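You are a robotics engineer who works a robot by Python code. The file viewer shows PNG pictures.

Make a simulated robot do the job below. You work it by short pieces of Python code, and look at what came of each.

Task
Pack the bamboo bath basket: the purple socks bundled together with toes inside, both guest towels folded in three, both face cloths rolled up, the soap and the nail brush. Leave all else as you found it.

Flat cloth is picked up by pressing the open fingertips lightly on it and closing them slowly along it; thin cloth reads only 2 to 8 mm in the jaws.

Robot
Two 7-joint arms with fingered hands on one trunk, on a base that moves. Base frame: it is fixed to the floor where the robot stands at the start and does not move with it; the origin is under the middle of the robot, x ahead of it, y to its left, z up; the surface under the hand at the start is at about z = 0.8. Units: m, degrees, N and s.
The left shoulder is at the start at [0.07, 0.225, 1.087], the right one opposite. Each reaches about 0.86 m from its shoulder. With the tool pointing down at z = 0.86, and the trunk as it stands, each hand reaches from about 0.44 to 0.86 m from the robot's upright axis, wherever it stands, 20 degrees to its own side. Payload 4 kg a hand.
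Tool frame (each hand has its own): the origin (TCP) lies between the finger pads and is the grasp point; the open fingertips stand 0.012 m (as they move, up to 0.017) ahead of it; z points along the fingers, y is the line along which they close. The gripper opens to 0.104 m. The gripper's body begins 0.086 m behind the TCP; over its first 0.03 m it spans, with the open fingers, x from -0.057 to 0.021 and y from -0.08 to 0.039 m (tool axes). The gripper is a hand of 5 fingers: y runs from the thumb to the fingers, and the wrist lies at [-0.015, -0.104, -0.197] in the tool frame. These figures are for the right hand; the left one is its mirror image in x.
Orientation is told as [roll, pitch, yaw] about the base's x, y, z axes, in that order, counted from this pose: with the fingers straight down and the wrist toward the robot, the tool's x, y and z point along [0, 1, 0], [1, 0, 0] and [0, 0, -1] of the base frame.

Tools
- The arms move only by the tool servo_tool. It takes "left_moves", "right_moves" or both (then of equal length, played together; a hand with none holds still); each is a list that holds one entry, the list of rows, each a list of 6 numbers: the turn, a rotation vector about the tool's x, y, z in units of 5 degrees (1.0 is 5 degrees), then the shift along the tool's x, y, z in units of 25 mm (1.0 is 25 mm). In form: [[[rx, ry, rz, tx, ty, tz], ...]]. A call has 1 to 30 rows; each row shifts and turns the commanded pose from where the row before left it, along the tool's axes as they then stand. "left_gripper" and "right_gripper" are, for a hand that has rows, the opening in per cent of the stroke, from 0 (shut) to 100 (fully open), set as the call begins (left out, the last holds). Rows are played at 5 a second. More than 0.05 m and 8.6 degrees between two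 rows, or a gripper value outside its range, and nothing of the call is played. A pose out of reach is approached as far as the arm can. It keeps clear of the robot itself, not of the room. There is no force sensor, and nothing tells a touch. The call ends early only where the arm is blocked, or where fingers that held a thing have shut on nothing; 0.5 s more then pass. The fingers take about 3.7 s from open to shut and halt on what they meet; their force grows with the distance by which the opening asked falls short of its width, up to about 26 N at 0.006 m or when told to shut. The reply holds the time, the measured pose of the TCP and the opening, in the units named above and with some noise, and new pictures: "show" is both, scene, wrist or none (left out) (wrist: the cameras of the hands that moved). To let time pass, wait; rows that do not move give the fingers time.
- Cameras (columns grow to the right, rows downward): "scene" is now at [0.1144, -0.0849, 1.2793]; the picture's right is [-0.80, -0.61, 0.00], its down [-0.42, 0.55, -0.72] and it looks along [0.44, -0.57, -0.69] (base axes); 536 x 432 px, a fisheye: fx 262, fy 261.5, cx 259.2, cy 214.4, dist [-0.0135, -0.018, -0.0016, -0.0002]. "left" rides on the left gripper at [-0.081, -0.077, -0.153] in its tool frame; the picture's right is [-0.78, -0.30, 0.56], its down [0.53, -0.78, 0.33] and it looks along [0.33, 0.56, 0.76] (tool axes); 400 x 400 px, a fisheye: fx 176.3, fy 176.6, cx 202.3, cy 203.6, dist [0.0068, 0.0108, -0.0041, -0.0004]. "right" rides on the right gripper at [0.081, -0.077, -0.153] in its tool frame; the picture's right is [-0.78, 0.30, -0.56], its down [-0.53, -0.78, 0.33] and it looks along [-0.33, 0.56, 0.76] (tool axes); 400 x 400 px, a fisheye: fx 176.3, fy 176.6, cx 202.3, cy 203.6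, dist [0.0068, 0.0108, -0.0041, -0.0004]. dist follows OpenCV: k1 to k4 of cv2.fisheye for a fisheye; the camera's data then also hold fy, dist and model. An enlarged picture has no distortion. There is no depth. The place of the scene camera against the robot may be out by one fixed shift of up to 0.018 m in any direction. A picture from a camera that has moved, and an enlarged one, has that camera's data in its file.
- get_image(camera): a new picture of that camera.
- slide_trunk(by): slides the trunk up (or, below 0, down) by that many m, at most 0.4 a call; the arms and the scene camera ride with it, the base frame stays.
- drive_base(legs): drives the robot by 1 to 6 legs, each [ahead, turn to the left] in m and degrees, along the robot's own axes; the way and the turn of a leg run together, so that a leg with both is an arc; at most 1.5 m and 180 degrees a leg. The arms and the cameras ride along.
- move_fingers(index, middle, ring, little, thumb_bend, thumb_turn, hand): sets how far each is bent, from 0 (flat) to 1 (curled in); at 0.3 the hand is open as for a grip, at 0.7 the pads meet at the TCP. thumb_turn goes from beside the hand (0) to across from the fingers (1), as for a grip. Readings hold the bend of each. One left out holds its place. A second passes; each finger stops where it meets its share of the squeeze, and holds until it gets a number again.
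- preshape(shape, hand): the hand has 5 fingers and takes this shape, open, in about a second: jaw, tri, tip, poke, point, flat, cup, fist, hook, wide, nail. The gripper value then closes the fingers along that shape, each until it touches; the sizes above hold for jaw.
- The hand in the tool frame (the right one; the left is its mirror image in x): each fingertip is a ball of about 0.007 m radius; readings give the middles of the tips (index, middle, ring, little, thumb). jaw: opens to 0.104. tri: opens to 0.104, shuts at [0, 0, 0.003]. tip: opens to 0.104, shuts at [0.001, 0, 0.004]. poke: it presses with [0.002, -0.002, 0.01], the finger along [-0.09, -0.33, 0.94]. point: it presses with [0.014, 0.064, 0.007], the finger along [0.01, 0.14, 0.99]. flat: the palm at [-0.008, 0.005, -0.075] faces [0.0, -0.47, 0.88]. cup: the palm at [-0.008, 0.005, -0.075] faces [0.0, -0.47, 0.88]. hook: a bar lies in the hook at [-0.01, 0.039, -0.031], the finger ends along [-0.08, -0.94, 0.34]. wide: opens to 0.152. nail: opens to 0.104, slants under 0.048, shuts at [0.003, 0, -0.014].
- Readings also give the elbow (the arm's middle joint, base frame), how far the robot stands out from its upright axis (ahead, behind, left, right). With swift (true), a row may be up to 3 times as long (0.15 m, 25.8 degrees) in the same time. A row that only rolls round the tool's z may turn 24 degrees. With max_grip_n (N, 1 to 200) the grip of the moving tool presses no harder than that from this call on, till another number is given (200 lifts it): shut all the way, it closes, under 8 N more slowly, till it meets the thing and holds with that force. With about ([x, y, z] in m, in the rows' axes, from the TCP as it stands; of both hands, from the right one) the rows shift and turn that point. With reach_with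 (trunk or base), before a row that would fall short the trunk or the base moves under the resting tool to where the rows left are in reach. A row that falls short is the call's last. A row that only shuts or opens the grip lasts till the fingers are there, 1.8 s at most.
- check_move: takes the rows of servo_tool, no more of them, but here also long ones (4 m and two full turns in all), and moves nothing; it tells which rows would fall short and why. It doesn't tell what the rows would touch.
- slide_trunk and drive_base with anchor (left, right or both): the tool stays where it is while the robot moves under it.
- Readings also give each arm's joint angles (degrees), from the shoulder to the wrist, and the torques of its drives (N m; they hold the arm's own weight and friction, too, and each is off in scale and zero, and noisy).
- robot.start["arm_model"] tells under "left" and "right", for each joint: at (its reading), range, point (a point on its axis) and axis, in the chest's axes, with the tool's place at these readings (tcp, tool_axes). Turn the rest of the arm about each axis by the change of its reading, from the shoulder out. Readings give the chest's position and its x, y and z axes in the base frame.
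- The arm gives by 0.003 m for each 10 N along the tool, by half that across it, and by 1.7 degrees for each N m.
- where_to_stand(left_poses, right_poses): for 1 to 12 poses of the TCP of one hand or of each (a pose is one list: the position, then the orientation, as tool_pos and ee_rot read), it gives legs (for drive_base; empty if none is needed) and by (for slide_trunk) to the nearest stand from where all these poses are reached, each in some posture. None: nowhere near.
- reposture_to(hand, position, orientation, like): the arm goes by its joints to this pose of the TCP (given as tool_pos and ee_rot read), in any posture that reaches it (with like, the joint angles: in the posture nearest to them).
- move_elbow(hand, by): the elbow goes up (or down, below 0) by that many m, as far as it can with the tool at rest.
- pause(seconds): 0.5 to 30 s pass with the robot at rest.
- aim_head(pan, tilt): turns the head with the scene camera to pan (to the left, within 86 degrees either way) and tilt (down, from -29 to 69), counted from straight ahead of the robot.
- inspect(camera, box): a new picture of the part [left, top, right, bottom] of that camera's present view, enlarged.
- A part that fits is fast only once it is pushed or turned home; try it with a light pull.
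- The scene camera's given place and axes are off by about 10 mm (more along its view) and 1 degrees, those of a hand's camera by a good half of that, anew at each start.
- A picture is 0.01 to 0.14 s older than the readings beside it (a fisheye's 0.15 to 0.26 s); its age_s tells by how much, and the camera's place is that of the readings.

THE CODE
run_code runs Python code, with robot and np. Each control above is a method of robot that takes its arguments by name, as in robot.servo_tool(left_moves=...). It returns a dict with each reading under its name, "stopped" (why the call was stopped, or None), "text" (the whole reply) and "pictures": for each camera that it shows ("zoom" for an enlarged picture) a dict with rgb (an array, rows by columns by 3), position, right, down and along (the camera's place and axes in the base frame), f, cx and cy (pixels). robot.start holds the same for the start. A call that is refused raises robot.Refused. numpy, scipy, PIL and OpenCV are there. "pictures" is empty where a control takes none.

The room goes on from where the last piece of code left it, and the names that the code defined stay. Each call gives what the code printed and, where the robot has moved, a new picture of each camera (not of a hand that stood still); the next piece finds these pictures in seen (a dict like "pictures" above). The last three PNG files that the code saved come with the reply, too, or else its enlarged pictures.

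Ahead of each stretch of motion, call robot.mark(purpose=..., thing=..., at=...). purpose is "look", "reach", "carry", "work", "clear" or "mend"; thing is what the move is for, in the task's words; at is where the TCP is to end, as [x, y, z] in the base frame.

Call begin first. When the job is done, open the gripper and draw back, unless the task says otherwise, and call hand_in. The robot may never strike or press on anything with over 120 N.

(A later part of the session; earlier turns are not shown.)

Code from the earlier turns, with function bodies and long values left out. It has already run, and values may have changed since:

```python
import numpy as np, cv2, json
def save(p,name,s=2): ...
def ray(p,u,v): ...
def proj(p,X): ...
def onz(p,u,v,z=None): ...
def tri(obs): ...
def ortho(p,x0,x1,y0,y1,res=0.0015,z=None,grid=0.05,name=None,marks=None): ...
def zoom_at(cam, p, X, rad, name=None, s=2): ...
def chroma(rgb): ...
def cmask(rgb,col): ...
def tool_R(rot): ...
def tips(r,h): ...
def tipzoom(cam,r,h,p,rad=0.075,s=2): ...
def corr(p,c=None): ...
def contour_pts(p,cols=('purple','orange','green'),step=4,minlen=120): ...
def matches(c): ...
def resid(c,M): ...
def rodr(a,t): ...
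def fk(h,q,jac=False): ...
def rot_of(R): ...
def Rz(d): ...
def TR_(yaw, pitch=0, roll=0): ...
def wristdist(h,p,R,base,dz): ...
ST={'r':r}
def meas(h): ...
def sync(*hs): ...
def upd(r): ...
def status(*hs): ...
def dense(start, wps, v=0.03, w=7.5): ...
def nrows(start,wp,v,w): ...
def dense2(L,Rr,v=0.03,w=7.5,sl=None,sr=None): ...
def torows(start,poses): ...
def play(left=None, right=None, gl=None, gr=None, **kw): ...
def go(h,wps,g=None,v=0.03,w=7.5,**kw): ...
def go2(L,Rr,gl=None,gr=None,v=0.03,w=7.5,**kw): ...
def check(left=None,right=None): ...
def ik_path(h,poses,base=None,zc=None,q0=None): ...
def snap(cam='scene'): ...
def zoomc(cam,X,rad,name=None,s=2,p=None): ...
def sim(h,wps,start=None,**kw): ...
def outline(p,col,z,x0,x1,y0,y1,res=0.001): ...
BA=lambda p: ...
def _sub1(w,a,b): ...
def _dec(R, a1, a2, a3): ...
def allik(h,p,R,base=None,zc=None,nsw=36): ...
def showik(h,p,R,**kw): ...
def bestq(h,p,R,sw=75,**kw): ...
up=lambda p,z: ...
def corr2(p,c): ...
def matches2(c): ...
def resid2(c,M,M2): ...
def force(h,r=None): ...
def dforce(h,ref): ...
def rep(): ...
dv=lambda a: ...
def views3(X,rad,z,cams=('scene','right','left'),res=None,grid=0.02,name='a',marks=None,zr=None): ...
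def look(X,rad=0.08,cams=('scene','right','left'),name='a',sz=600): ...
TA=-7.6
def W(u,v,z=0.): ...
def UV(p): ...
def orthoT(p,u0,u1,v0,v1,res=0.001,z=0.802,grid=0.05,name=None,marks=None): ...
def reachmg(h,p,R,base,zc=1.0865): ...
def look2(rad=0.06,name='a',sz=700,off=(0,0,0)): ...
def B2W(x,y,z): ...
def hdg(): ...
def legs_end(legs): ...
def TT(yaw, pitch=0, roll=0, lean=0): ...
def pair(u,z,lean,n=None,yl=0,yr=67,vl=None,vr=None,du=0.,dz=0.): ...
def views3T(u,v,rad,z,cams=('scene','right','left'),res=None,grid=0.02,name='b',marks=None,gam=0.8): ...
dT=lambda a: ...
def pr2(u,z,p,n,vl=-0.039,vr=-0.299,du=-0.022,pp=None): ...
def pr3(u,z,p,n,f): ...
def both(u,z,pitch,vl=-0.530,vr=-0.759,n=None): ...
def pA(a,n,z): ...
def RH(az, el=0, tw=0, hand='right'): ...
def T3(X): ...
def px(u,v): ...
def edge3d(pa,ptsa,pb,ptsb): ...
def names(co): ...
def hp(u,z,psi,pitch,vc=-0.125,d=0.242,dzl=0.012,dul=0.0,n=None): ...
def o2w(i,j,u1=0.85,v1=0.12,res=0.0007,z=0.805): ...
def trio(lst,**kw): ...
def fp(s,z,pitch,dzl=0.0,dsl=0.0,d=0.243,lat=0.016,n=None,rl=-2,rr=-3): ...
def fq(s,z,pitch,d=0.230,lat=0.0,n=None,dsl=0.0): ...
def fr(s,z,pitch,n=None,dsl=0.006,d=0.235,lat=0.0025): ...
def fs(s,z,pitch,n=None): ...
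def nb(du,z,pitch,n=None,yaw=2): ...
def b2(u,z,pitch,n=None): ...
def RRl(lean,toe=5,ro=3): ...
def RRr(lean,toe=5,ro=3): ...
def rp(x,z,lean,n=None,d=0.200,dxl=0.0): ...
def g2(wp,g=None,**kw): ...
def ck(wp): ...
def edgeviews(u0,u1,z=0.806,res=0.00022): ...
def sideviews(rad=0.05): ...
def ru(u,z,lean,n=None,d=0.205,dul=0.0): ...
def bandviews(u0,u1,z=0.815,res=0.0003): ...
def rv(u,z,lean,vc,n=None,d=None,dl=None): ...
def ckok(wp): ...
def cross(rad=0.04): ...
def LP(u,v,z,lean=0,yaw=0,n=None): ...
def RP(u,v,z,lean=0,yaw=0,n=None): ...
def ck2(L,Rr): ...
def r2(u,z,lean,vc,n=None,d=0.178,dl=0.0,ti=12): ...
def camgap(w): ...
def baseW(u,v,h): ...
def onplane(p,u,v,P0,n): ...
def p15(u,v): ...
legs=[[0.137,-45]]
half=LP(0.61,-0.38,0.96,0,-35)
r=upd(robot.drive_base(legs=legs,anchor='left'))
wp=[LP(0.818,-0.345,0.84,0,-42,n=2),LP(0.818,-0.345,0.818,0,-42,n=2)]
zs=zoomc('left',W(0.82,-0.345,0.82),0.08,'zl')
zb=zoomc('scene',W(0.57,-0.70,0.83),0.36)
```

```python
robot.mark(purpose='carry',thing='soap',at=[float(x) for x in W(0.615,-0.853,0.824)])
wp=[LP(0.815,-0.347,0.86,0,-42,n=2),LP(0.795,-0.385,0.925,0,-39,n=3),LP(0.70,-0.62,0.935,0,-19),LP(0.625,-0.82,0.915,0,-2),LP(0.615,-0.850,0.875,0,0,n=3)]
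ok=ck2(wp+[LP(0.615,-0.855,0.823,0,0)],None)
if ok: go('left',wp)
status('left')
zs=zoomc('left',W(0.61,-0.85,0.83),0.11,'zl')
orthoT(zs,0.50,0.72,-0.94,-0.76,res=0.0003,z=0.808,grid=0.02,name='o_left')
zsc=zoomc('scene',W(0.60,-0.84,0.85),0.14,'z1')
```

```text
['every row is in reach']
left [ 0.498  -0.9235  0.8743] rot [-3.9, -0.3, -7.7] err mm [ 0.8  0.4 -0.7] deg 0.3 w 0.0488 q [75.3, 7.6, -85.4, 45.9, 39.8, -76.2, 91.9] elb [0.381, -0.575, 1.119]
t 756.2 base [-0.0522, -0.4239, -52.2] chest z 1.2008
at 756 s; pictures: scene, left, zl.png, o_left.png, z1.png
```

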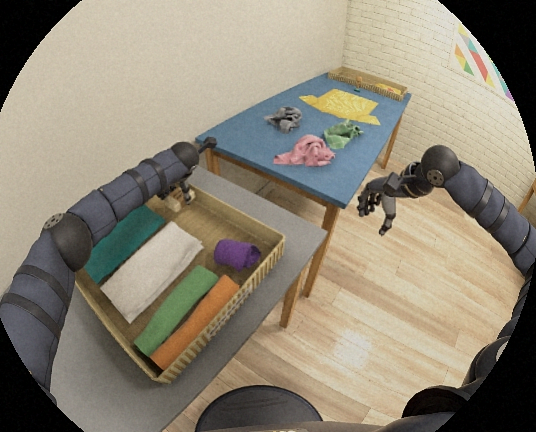

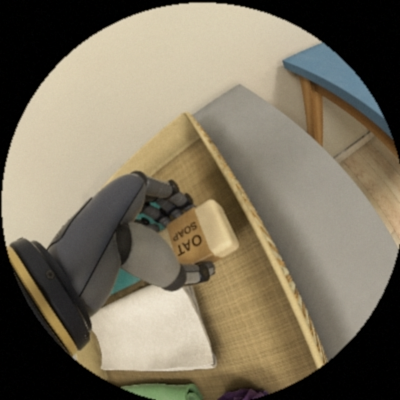

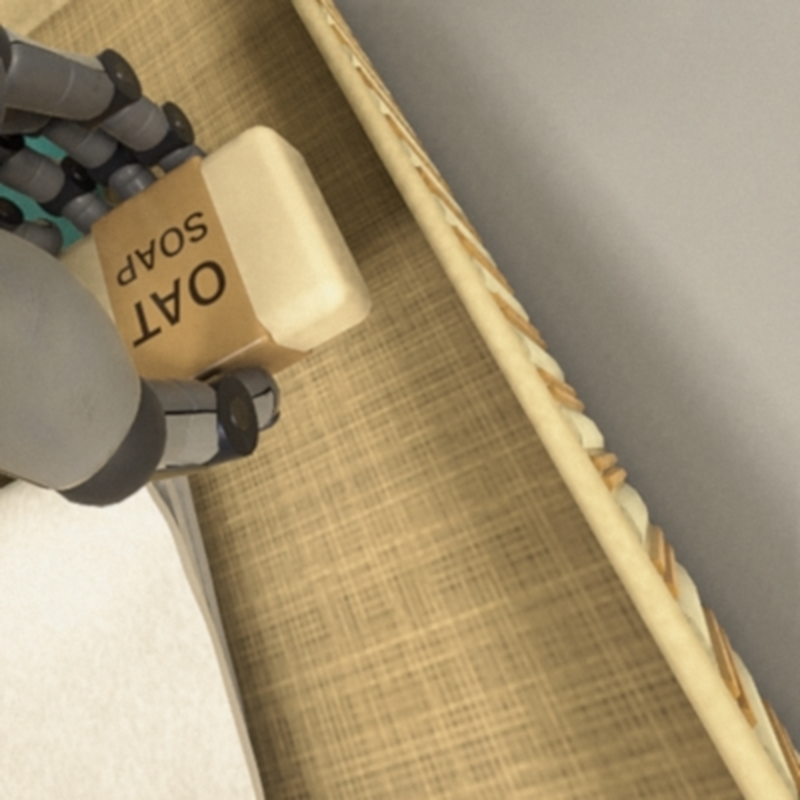

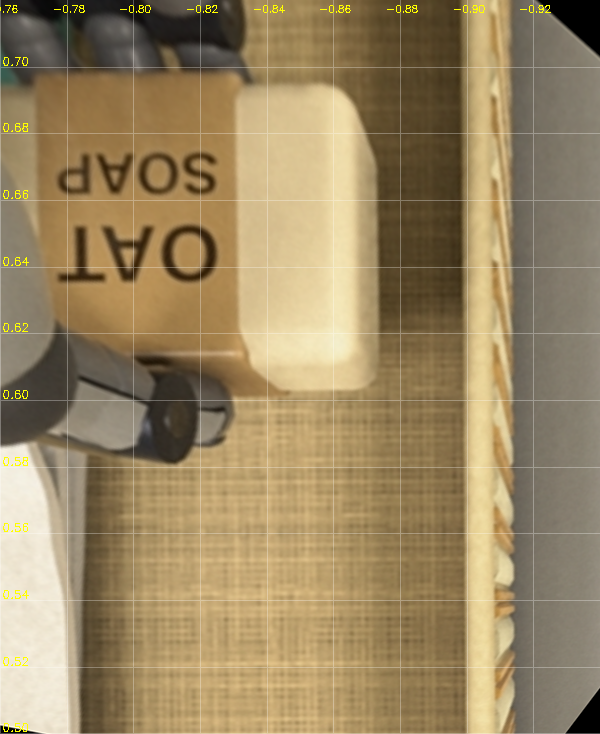

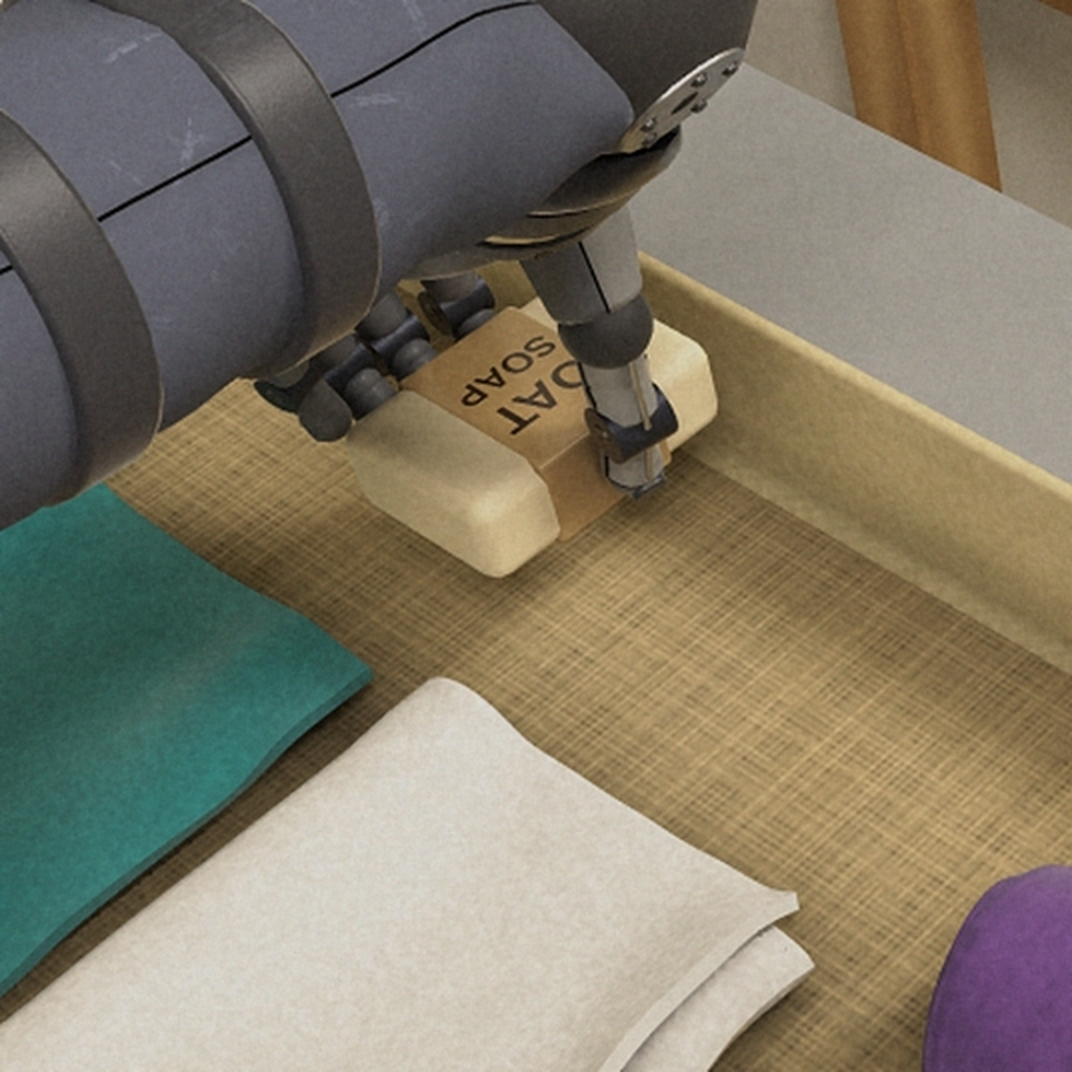

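```python
print(ST['r']['clock'],np.round(T3(meas('left')[0]),3))
ref={h:force(h)[1] for h in ('left','right')}
wp=[LP(0.615,-0.851,0.835,0,0,n=3),LP(0.615,-0.851,0.8235,0,0,n=3)]
if ck2(wp,None): go('left',wp)
rep()
zs=zoomc('left',W(0.615,-0.85,0.82),0.08,'zl')
zsc=zoomc('scene',W(0.61,-0.845,0.82),0.09,'z1')
```

```text
756.2 [ 0.616 -0.85   0.874]
['every row is in reach']
left z 0.8232 err [ 1.3 -0.3 -0.3] F [-0.1  0.3  1.5] tipz [0.8136 0.8127 0.8131] w 0.0491 [-3.8, -0.3, -7.7]
right z 0.969 err [ 0.  -0.3 -0.1] F [-0.5 -0.2 -0.1] tipz [0.9533 0.9532 0.964 ] w 0.0546 [1.9, 8.0, -40.4]
at 758 s; pictures: scene, left, zl.png, z1.png
```

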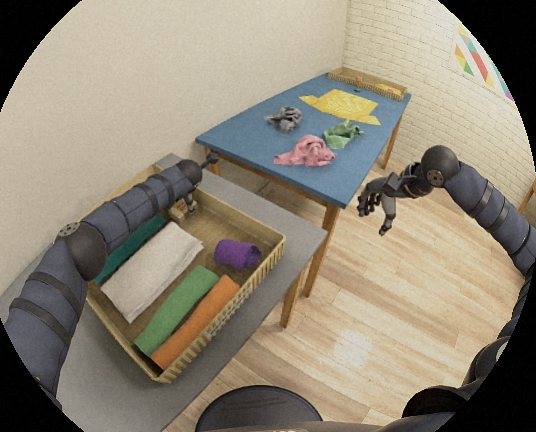

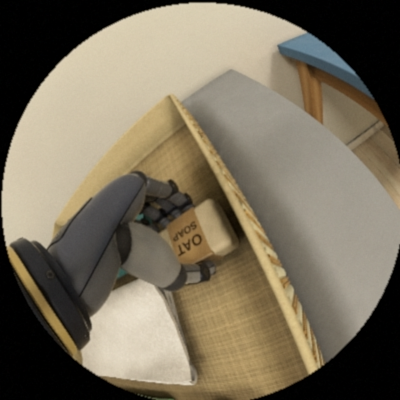

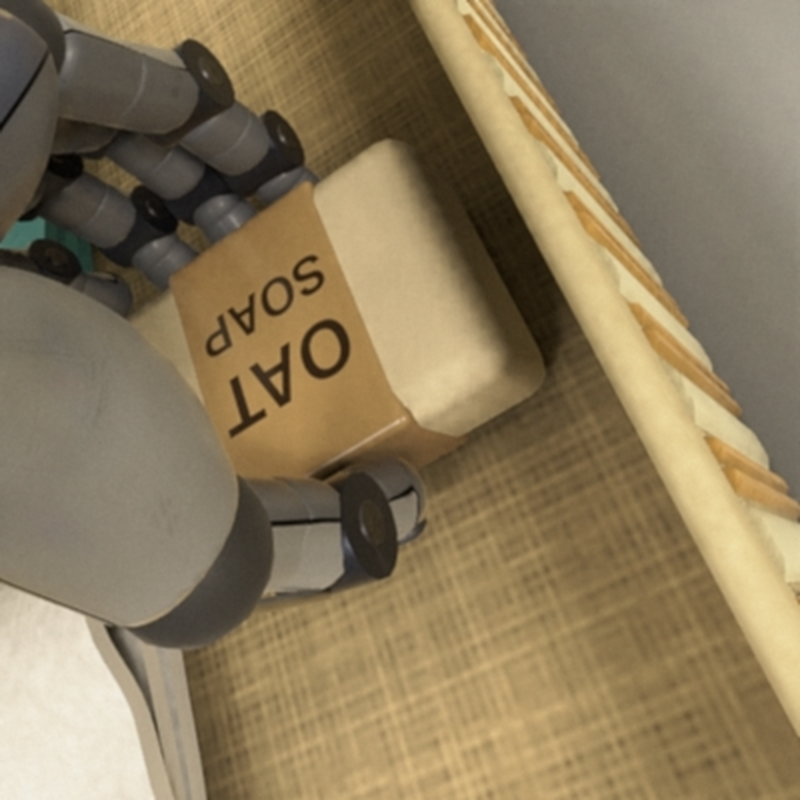

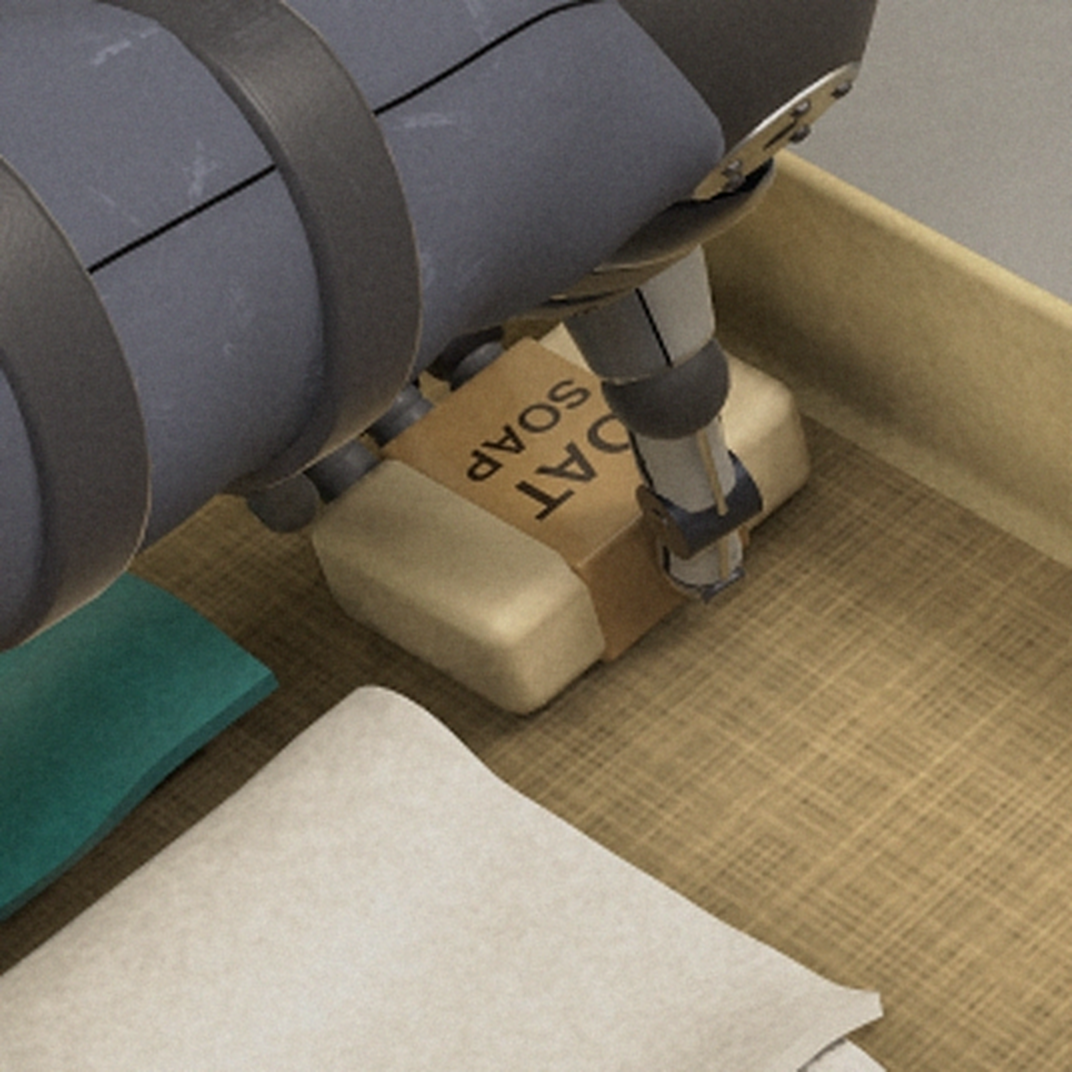

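```python
robot.mark(purpose='clear',thing='soap',at=[float(x) for x in W(0.617,-0.845,0.90)])
go('left',[LP(0.615,-0.851,0.8235,0,0,n=1)],g=0.070)
print(ST['r']['left_grip_width'])
if ST['r']['left_grip_width']>0.063:
    wp0=[LP(0.615,-0.851,0.865,0,0,n=2),LP(0.622,-0.82,0.915,0,0,n=2)]
    wp=[LP(0.69,-0.50,0.925,0,2),LP(0.722,-0.395,0.905,0,3),LP(0.725,-0.380,0.872,0,3,n=2)]
    if ck2(wp0+wp,None):
        go('left',wp0)
        robot.mark(purpose='reach',thing='nail brush',at=[float(x) for x in W(0.726,-0.380,0.827)])
        go('left',wp)
status('left')
zs2=zoomc('left',W(0.726,-0.38,0.82),0.08,'zl')
orthoT(zs2,0.66,0.80,-0.47,-0.30,res=0.00025,z=0.833,grid=0.01,name='o_left')
zsc2=zoomc('scene',W(0.726,-0.38,0.83),0.09,'z1')
```

```text
0.0702
['every row is in reach']
left [ 0.6679 -0.4719  0.8709] rot [-4.2, 0.0, -4.6] err mm [-0.5  0.6 -1.1] deg 0.2 w 0.0702 q [62.8, 85.4, -85.3, 102.3, 43.1, -55.3, 86.6] elb [0.451, -0.17, 1.182]
t 764.1 base [-0.0522, -0.4239, -52.2] chest z 1.2017
at 764 s; pictures: scene, left, zl.png, o_left.png, z1.png
```

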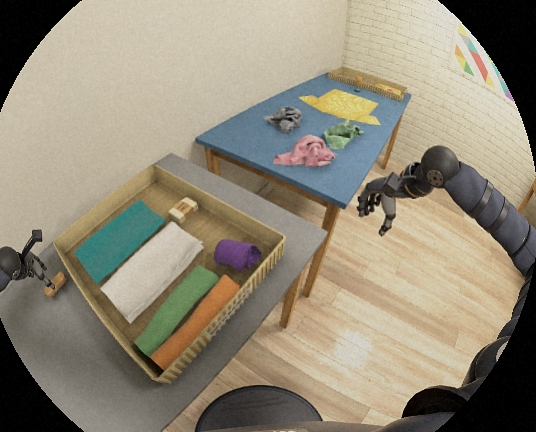

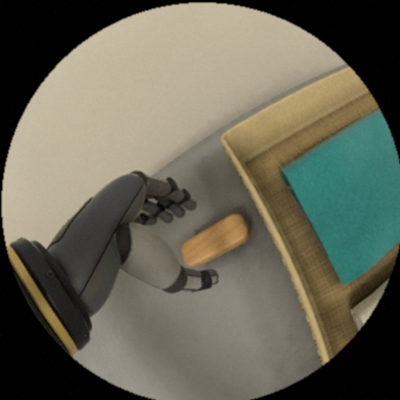

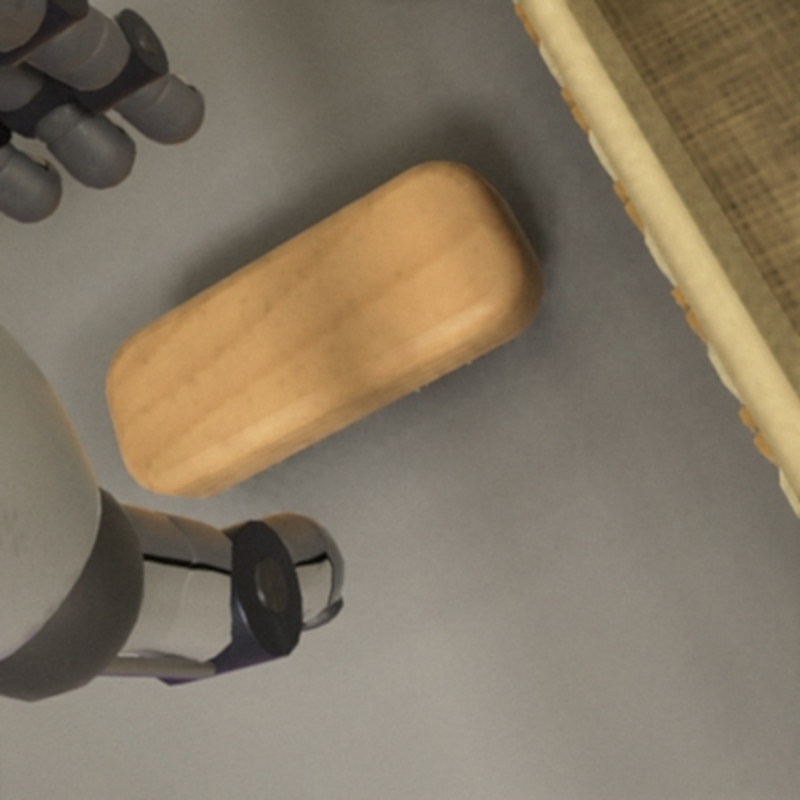

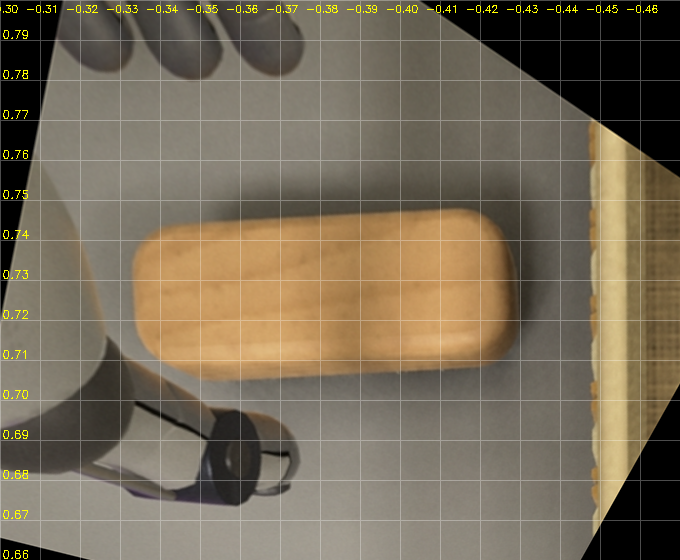

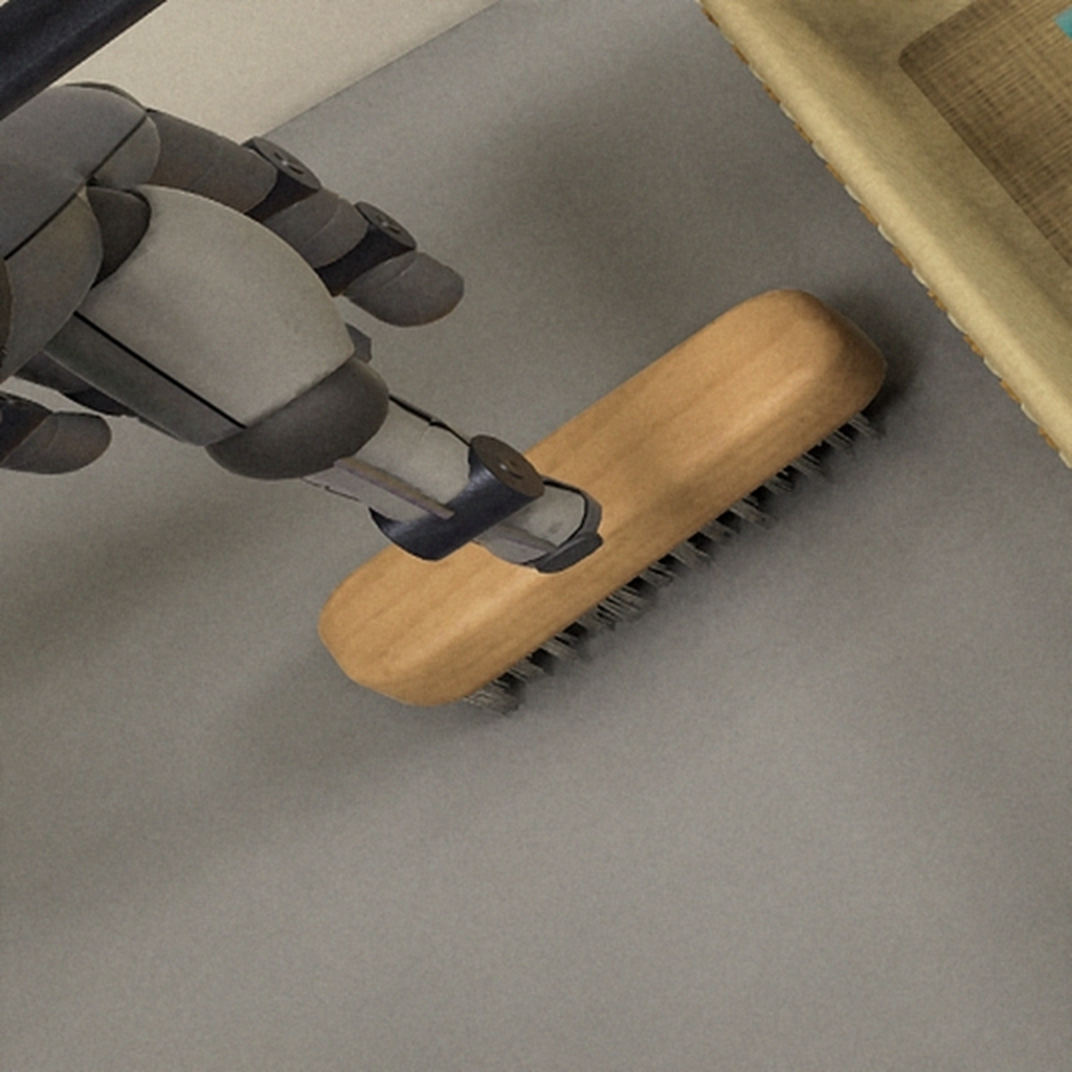

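```python
wp=[LP(0.725,-0.382,0.826,0,3,n=4)]
if ck2(wp,None):
    go('left',wp,g=0.062)
    go('left',[LP(0.725,-0.382,0.826,0,3,n=1)],g=0.0,max_grip_n=10)
status('left'); print(ST['r']['left_bend'],ST['r']['left_fingertips'])
zs2=zoomc('left',W(0.726,-0.38,0.82),0.07,'zl')
zsc2=zoomc('scene',W(0.726,-0.38,0.83),0.09,'z1')
```

```text
['every row is in reach']
left [ 0.6681 -0.4743  0.8257] rot [-4.1, 0.0, -4.5] err mm [-0.   0.2 -0.3] deg 0.1 w 0.03 q [58.4, 81.7, -87.2, 98.2, 38.0, -51.0, 92.0] elb [0.458, -0.185, 1.167]
t 767.3 base [-0.0522, -0.4239, -52.2] chest z 1.2017
[0.59, 0.6, 0.61, 0.64, 0.57, 1.0] [[-0.0056, 0.0221, 0.0035], [0.0104, 0.0206, 0.0034], [0.027, 0.0181, 0.0017], [0.0431, 0.0173, -0.0122], [-0.0023, -0.0246, 0.0035]]
at 767 s; pictures: scene, left, zl.png, z1.png
```

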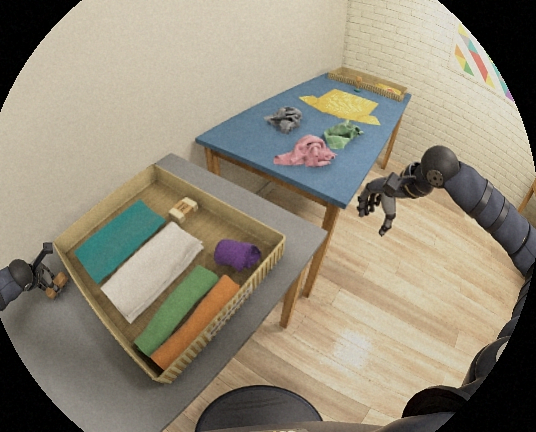

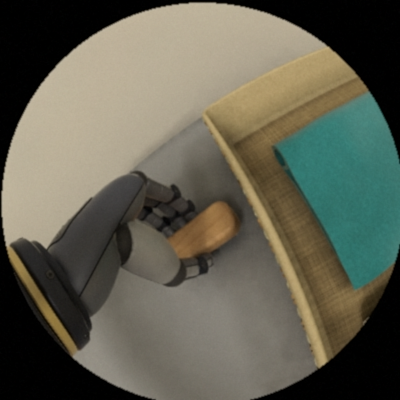

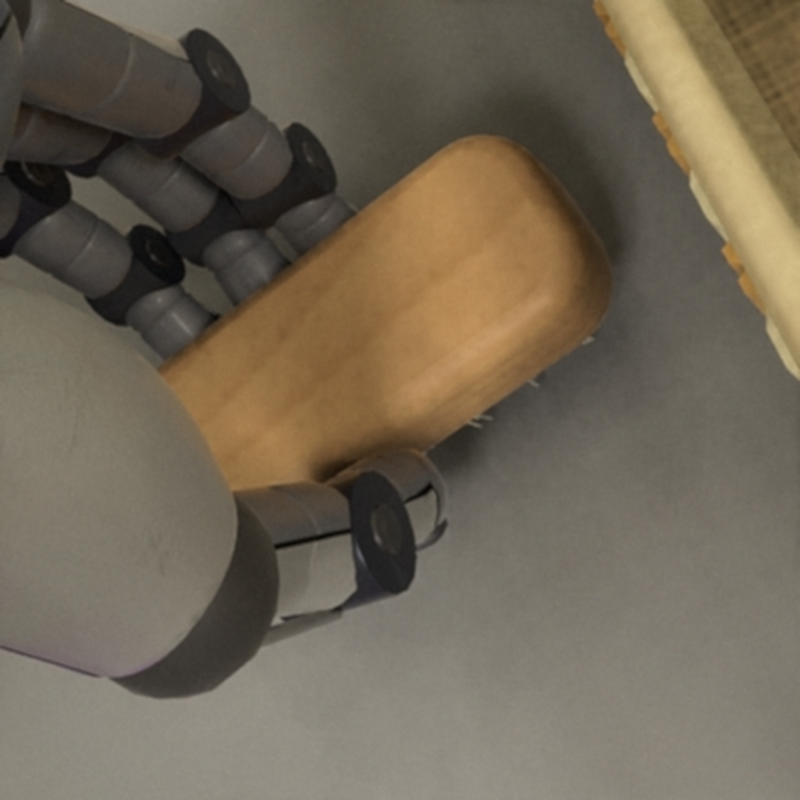

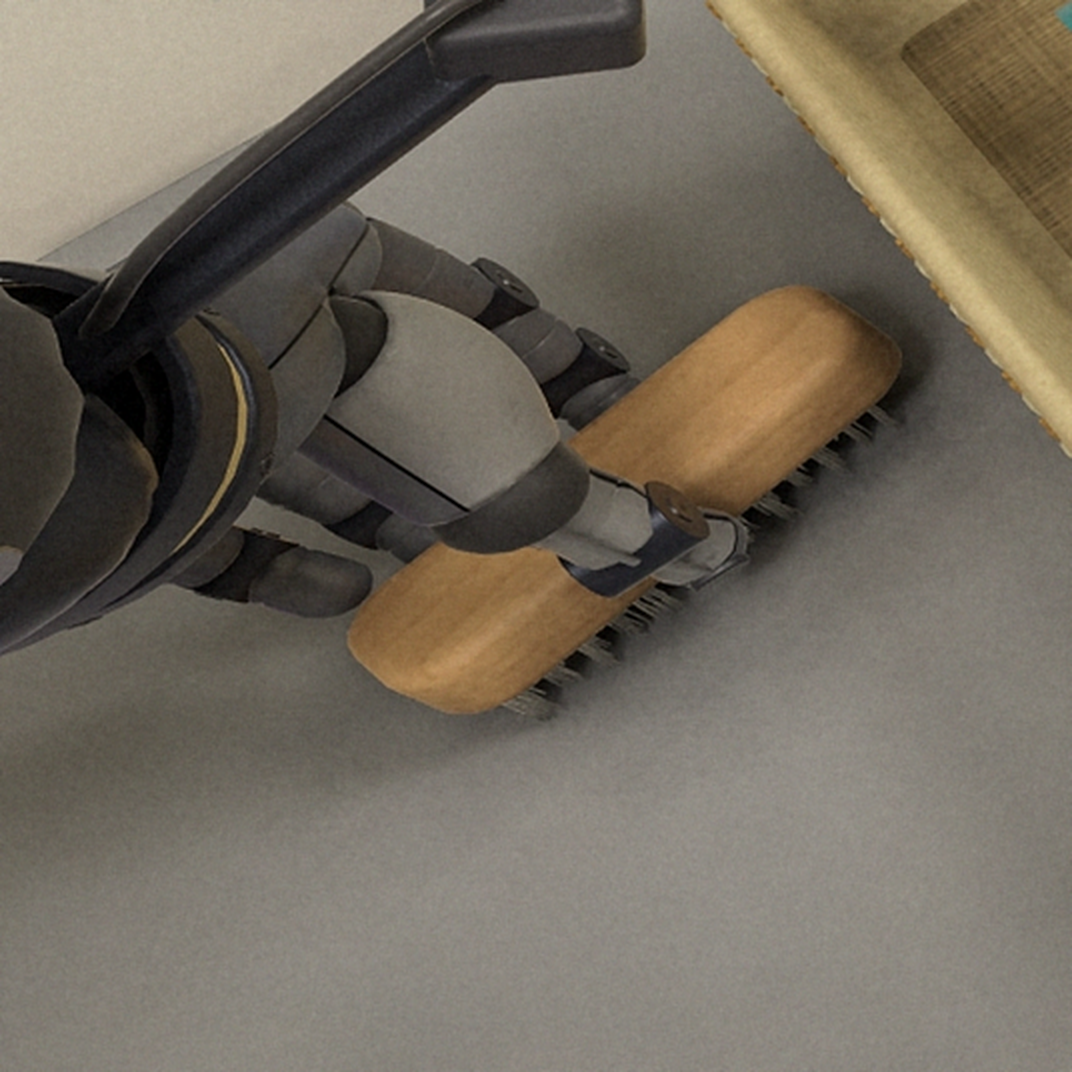

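```python
robot.mark(purpose='carry',thing='nail brush',at=[float(x) for x in W(0.52,-0.848,0.832)])
wp=[LP(0.725,-0.381,0.875,0,3,n=3),LP(0.715,-0.40,0.925,0,2,n=2),LP(0.63,-0.60,0.935,0,-2),LP(0.535,-0.815,0.915,0,-6),LP(0.52,-0.843,0.875,0,-6,n=3)]
ok=ck2(wp+[LP(0.52,-0.848,0.831,0,-6)],None)
if ok: go('left',wp)
status('left')
zs=zoomc('left',W(0.52,-0.85,0.84),0.11,'zl')
orthoT(zs,0.43,0.66,-0.94,-0.76,res=0.0003,z=0.872,grid=0.01,name='o_left')
zsc=zoomc('scene',W(0.52,-0.84,0.85),0.14,'z1'); print(np.round(T3(zs['position']),4))
```

```text
['every row is in reach']
left [ 0.4045 -0.9043  0.8745] rot [-3.8, -0.2, -13.4] err mm [ 0.6  0.1 -0.5] deg 0.3 w 0.0304 q [73.7, 11.6, -87.7, 69.2, 38.0, -85.8, 101.7] elb [0.397, -0.557, 1.111]
t 773.0 base [-0.0522, -0.4239, -52.2] chest z 1.2015
[ 0.4366 -0.9093  1.0273]
at 773 s; pictures: scene, left, zl.png, o_left.png, z1.png
```

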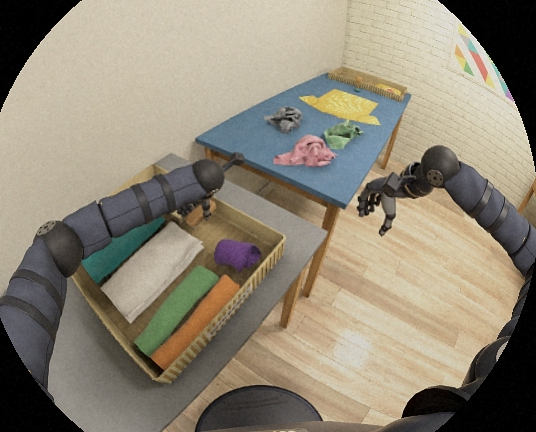

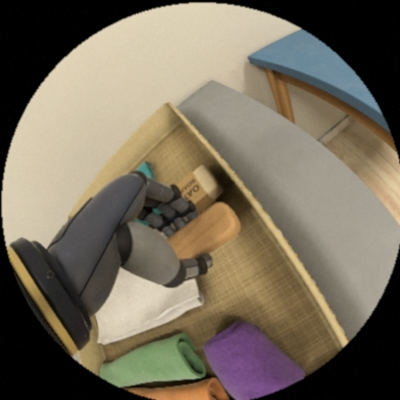

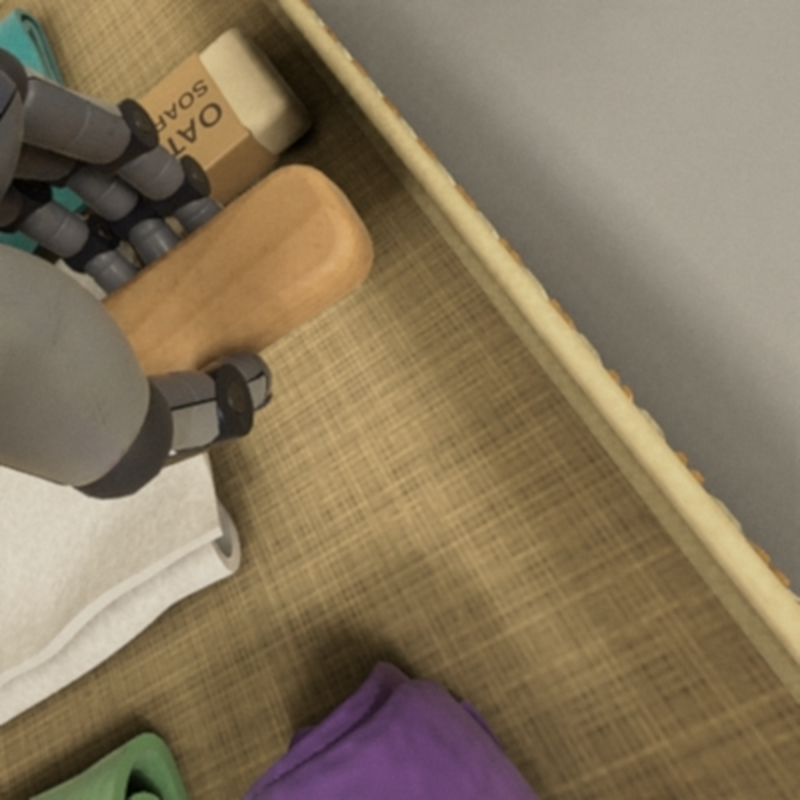

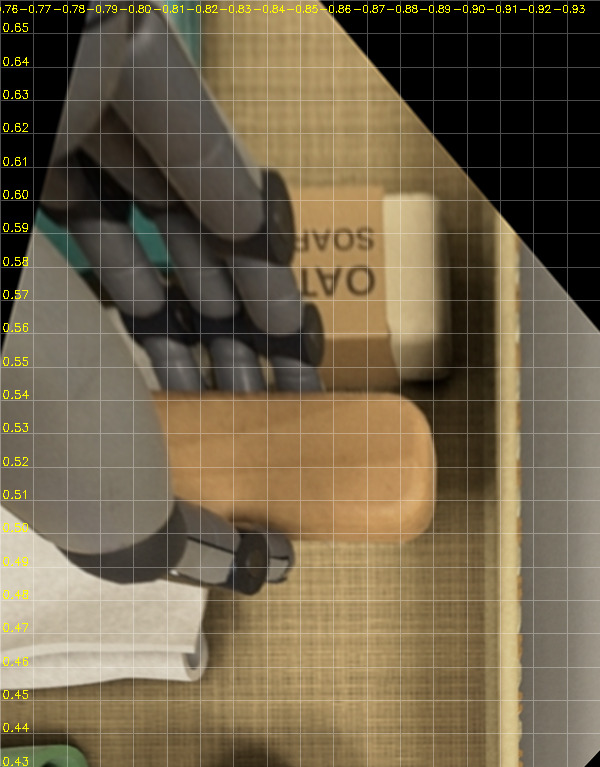

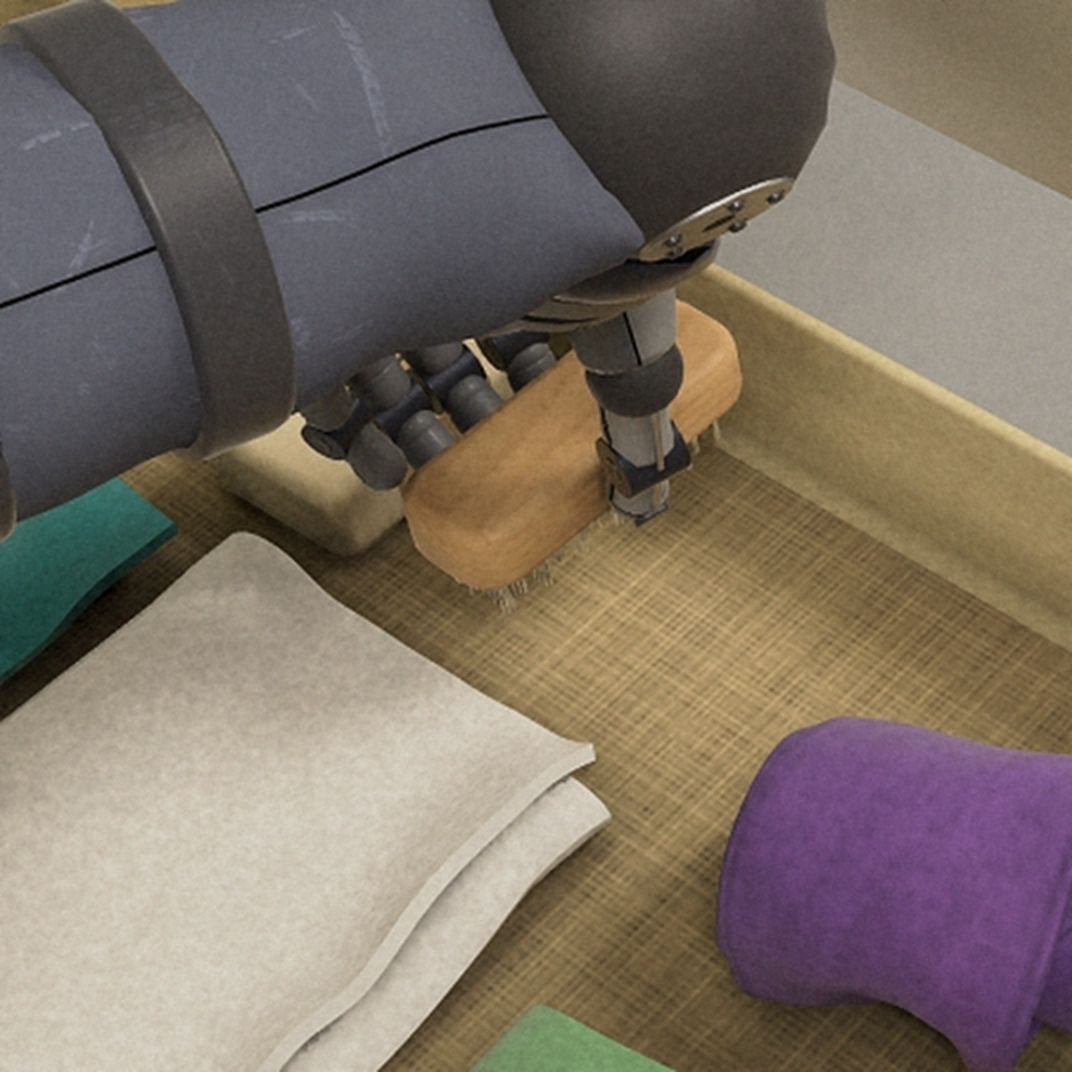

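```python
ref={h:force(h)[1] for h in ('left','right')}
wp=[LP(0.518,-0.849,0.846,0,-6,n=3),LP(0.518,-0.849,0.8315,0,-6,n=3)]
if ck2(wp,None): go('left',wp)
rep()
zs=zoomc('left',W(0.52,-0.85,0.825),0.08,'zl')
zsc=zoomc('scene',W(0.52,-0.845,0.825),0.09,'z1')
```

```text
['every row is in reach']
left z 0.8313 err [ 1.2  0.2 -0.2] F [0.2 2.4 2. ] tipz [0.8212 0.8196 0.8219] w 0.0296 [-3.8, -0.2, -13.4]
right z 0.9692 err [ 0.1 -0.1  0.1] F [-0.2  0.   0.1] tipz [0.9536 0.9535 0.9641] w 0.0546 [1.9, 7.9, -40.4]
at 775 s; pictures: scene, left, zl.png, z1.png
```

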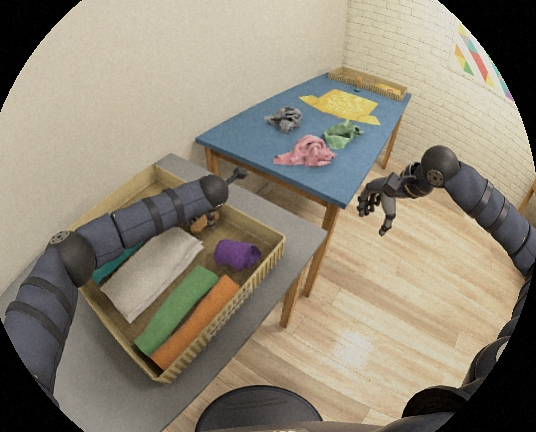

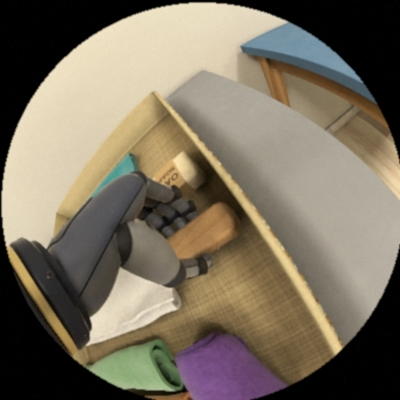

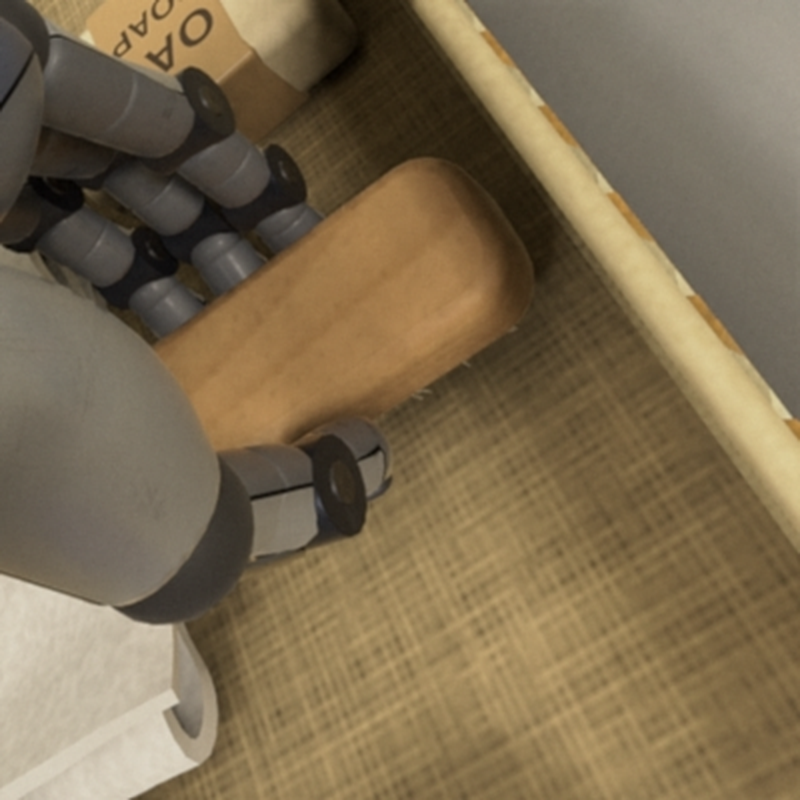

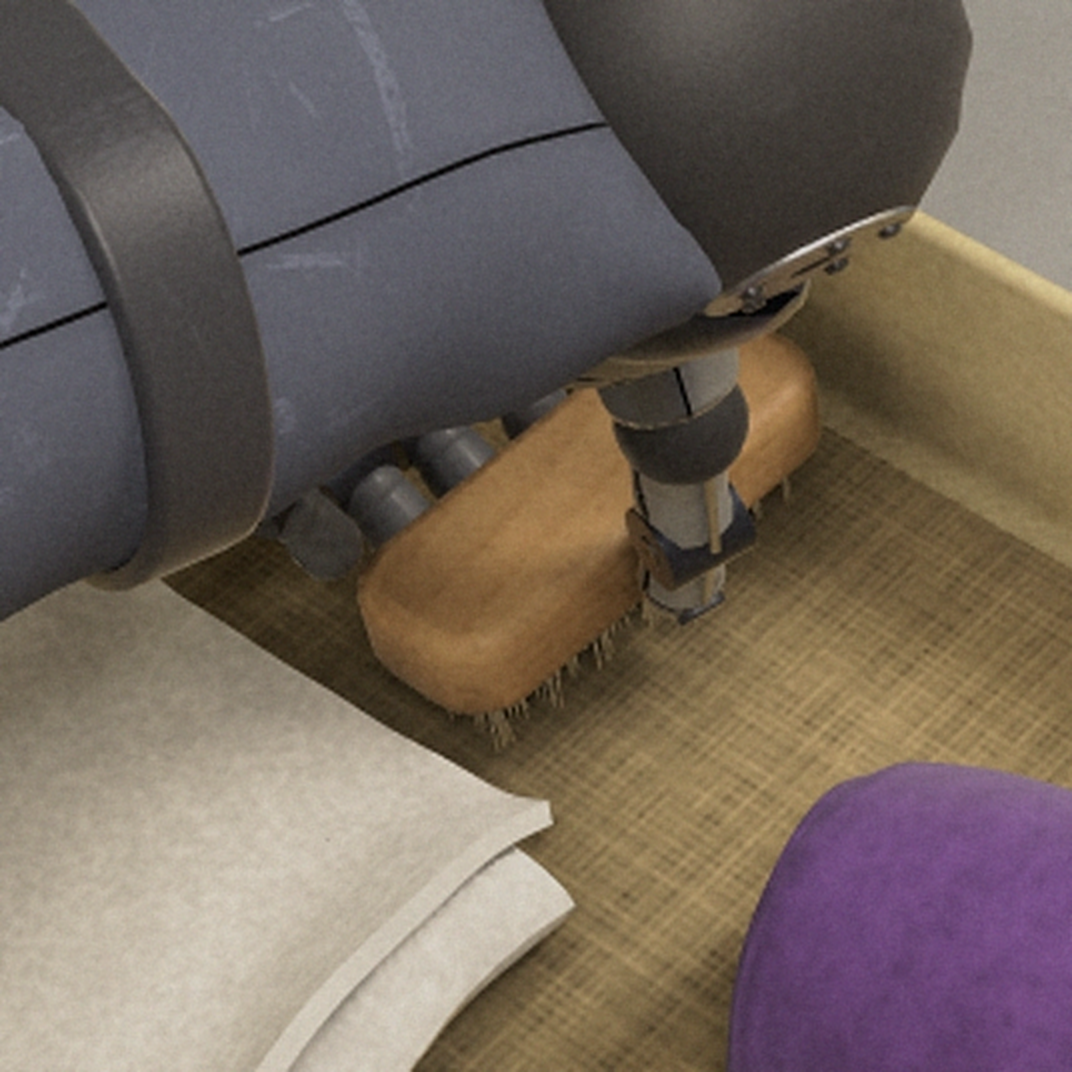

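```python
robot.mark(purpose='clear',thing='nail brush',at=[float(x) for x in W(0.50,-0.845,0.92)])
go('left',[LP(0.518,-0.849,0.8315,0,-6,n=1)],g=0.052)
print(ST['r']['left_grip_width'])
if ST['r']['left_grip_width']>0.045:
    wp0=[LP(0.518,-0.849,0.868,0,-6,n=2),LP(0.505,-0.845,0.915,0,-8,n=2)]
    if ck2(wp0,None): go('left',wp0)
status('left')
zs=zoomc('left',W(0.36,-0.755,0.825),0.09,'zl')
zs=zoomc('left',W(0.58,-0.80,0.82),0.17,'zl2')
zsc=zoomc('scene',W(0.40,-0.68,0.825),0.25,'z1')
```

```text
0.0519
['every row is in reach']
left [ 0.3894 -0.9044  0.9149] rot [-4.0, -0.3, -15.1] err mm [ 0.6 -0.  -0.1] deg 0.6 w 0.0523 q [76.9, 12.3, -86.3, 74.1, 40.0, -89.9, 101.0] elb [0.402, -0.558, 1.129]
t 777.2 base [-0.0522, -0.4239, -52.2] chest z 1.2022
at 777 s; pictures: scene, left, zl.png, zl2.png, z1.png
```

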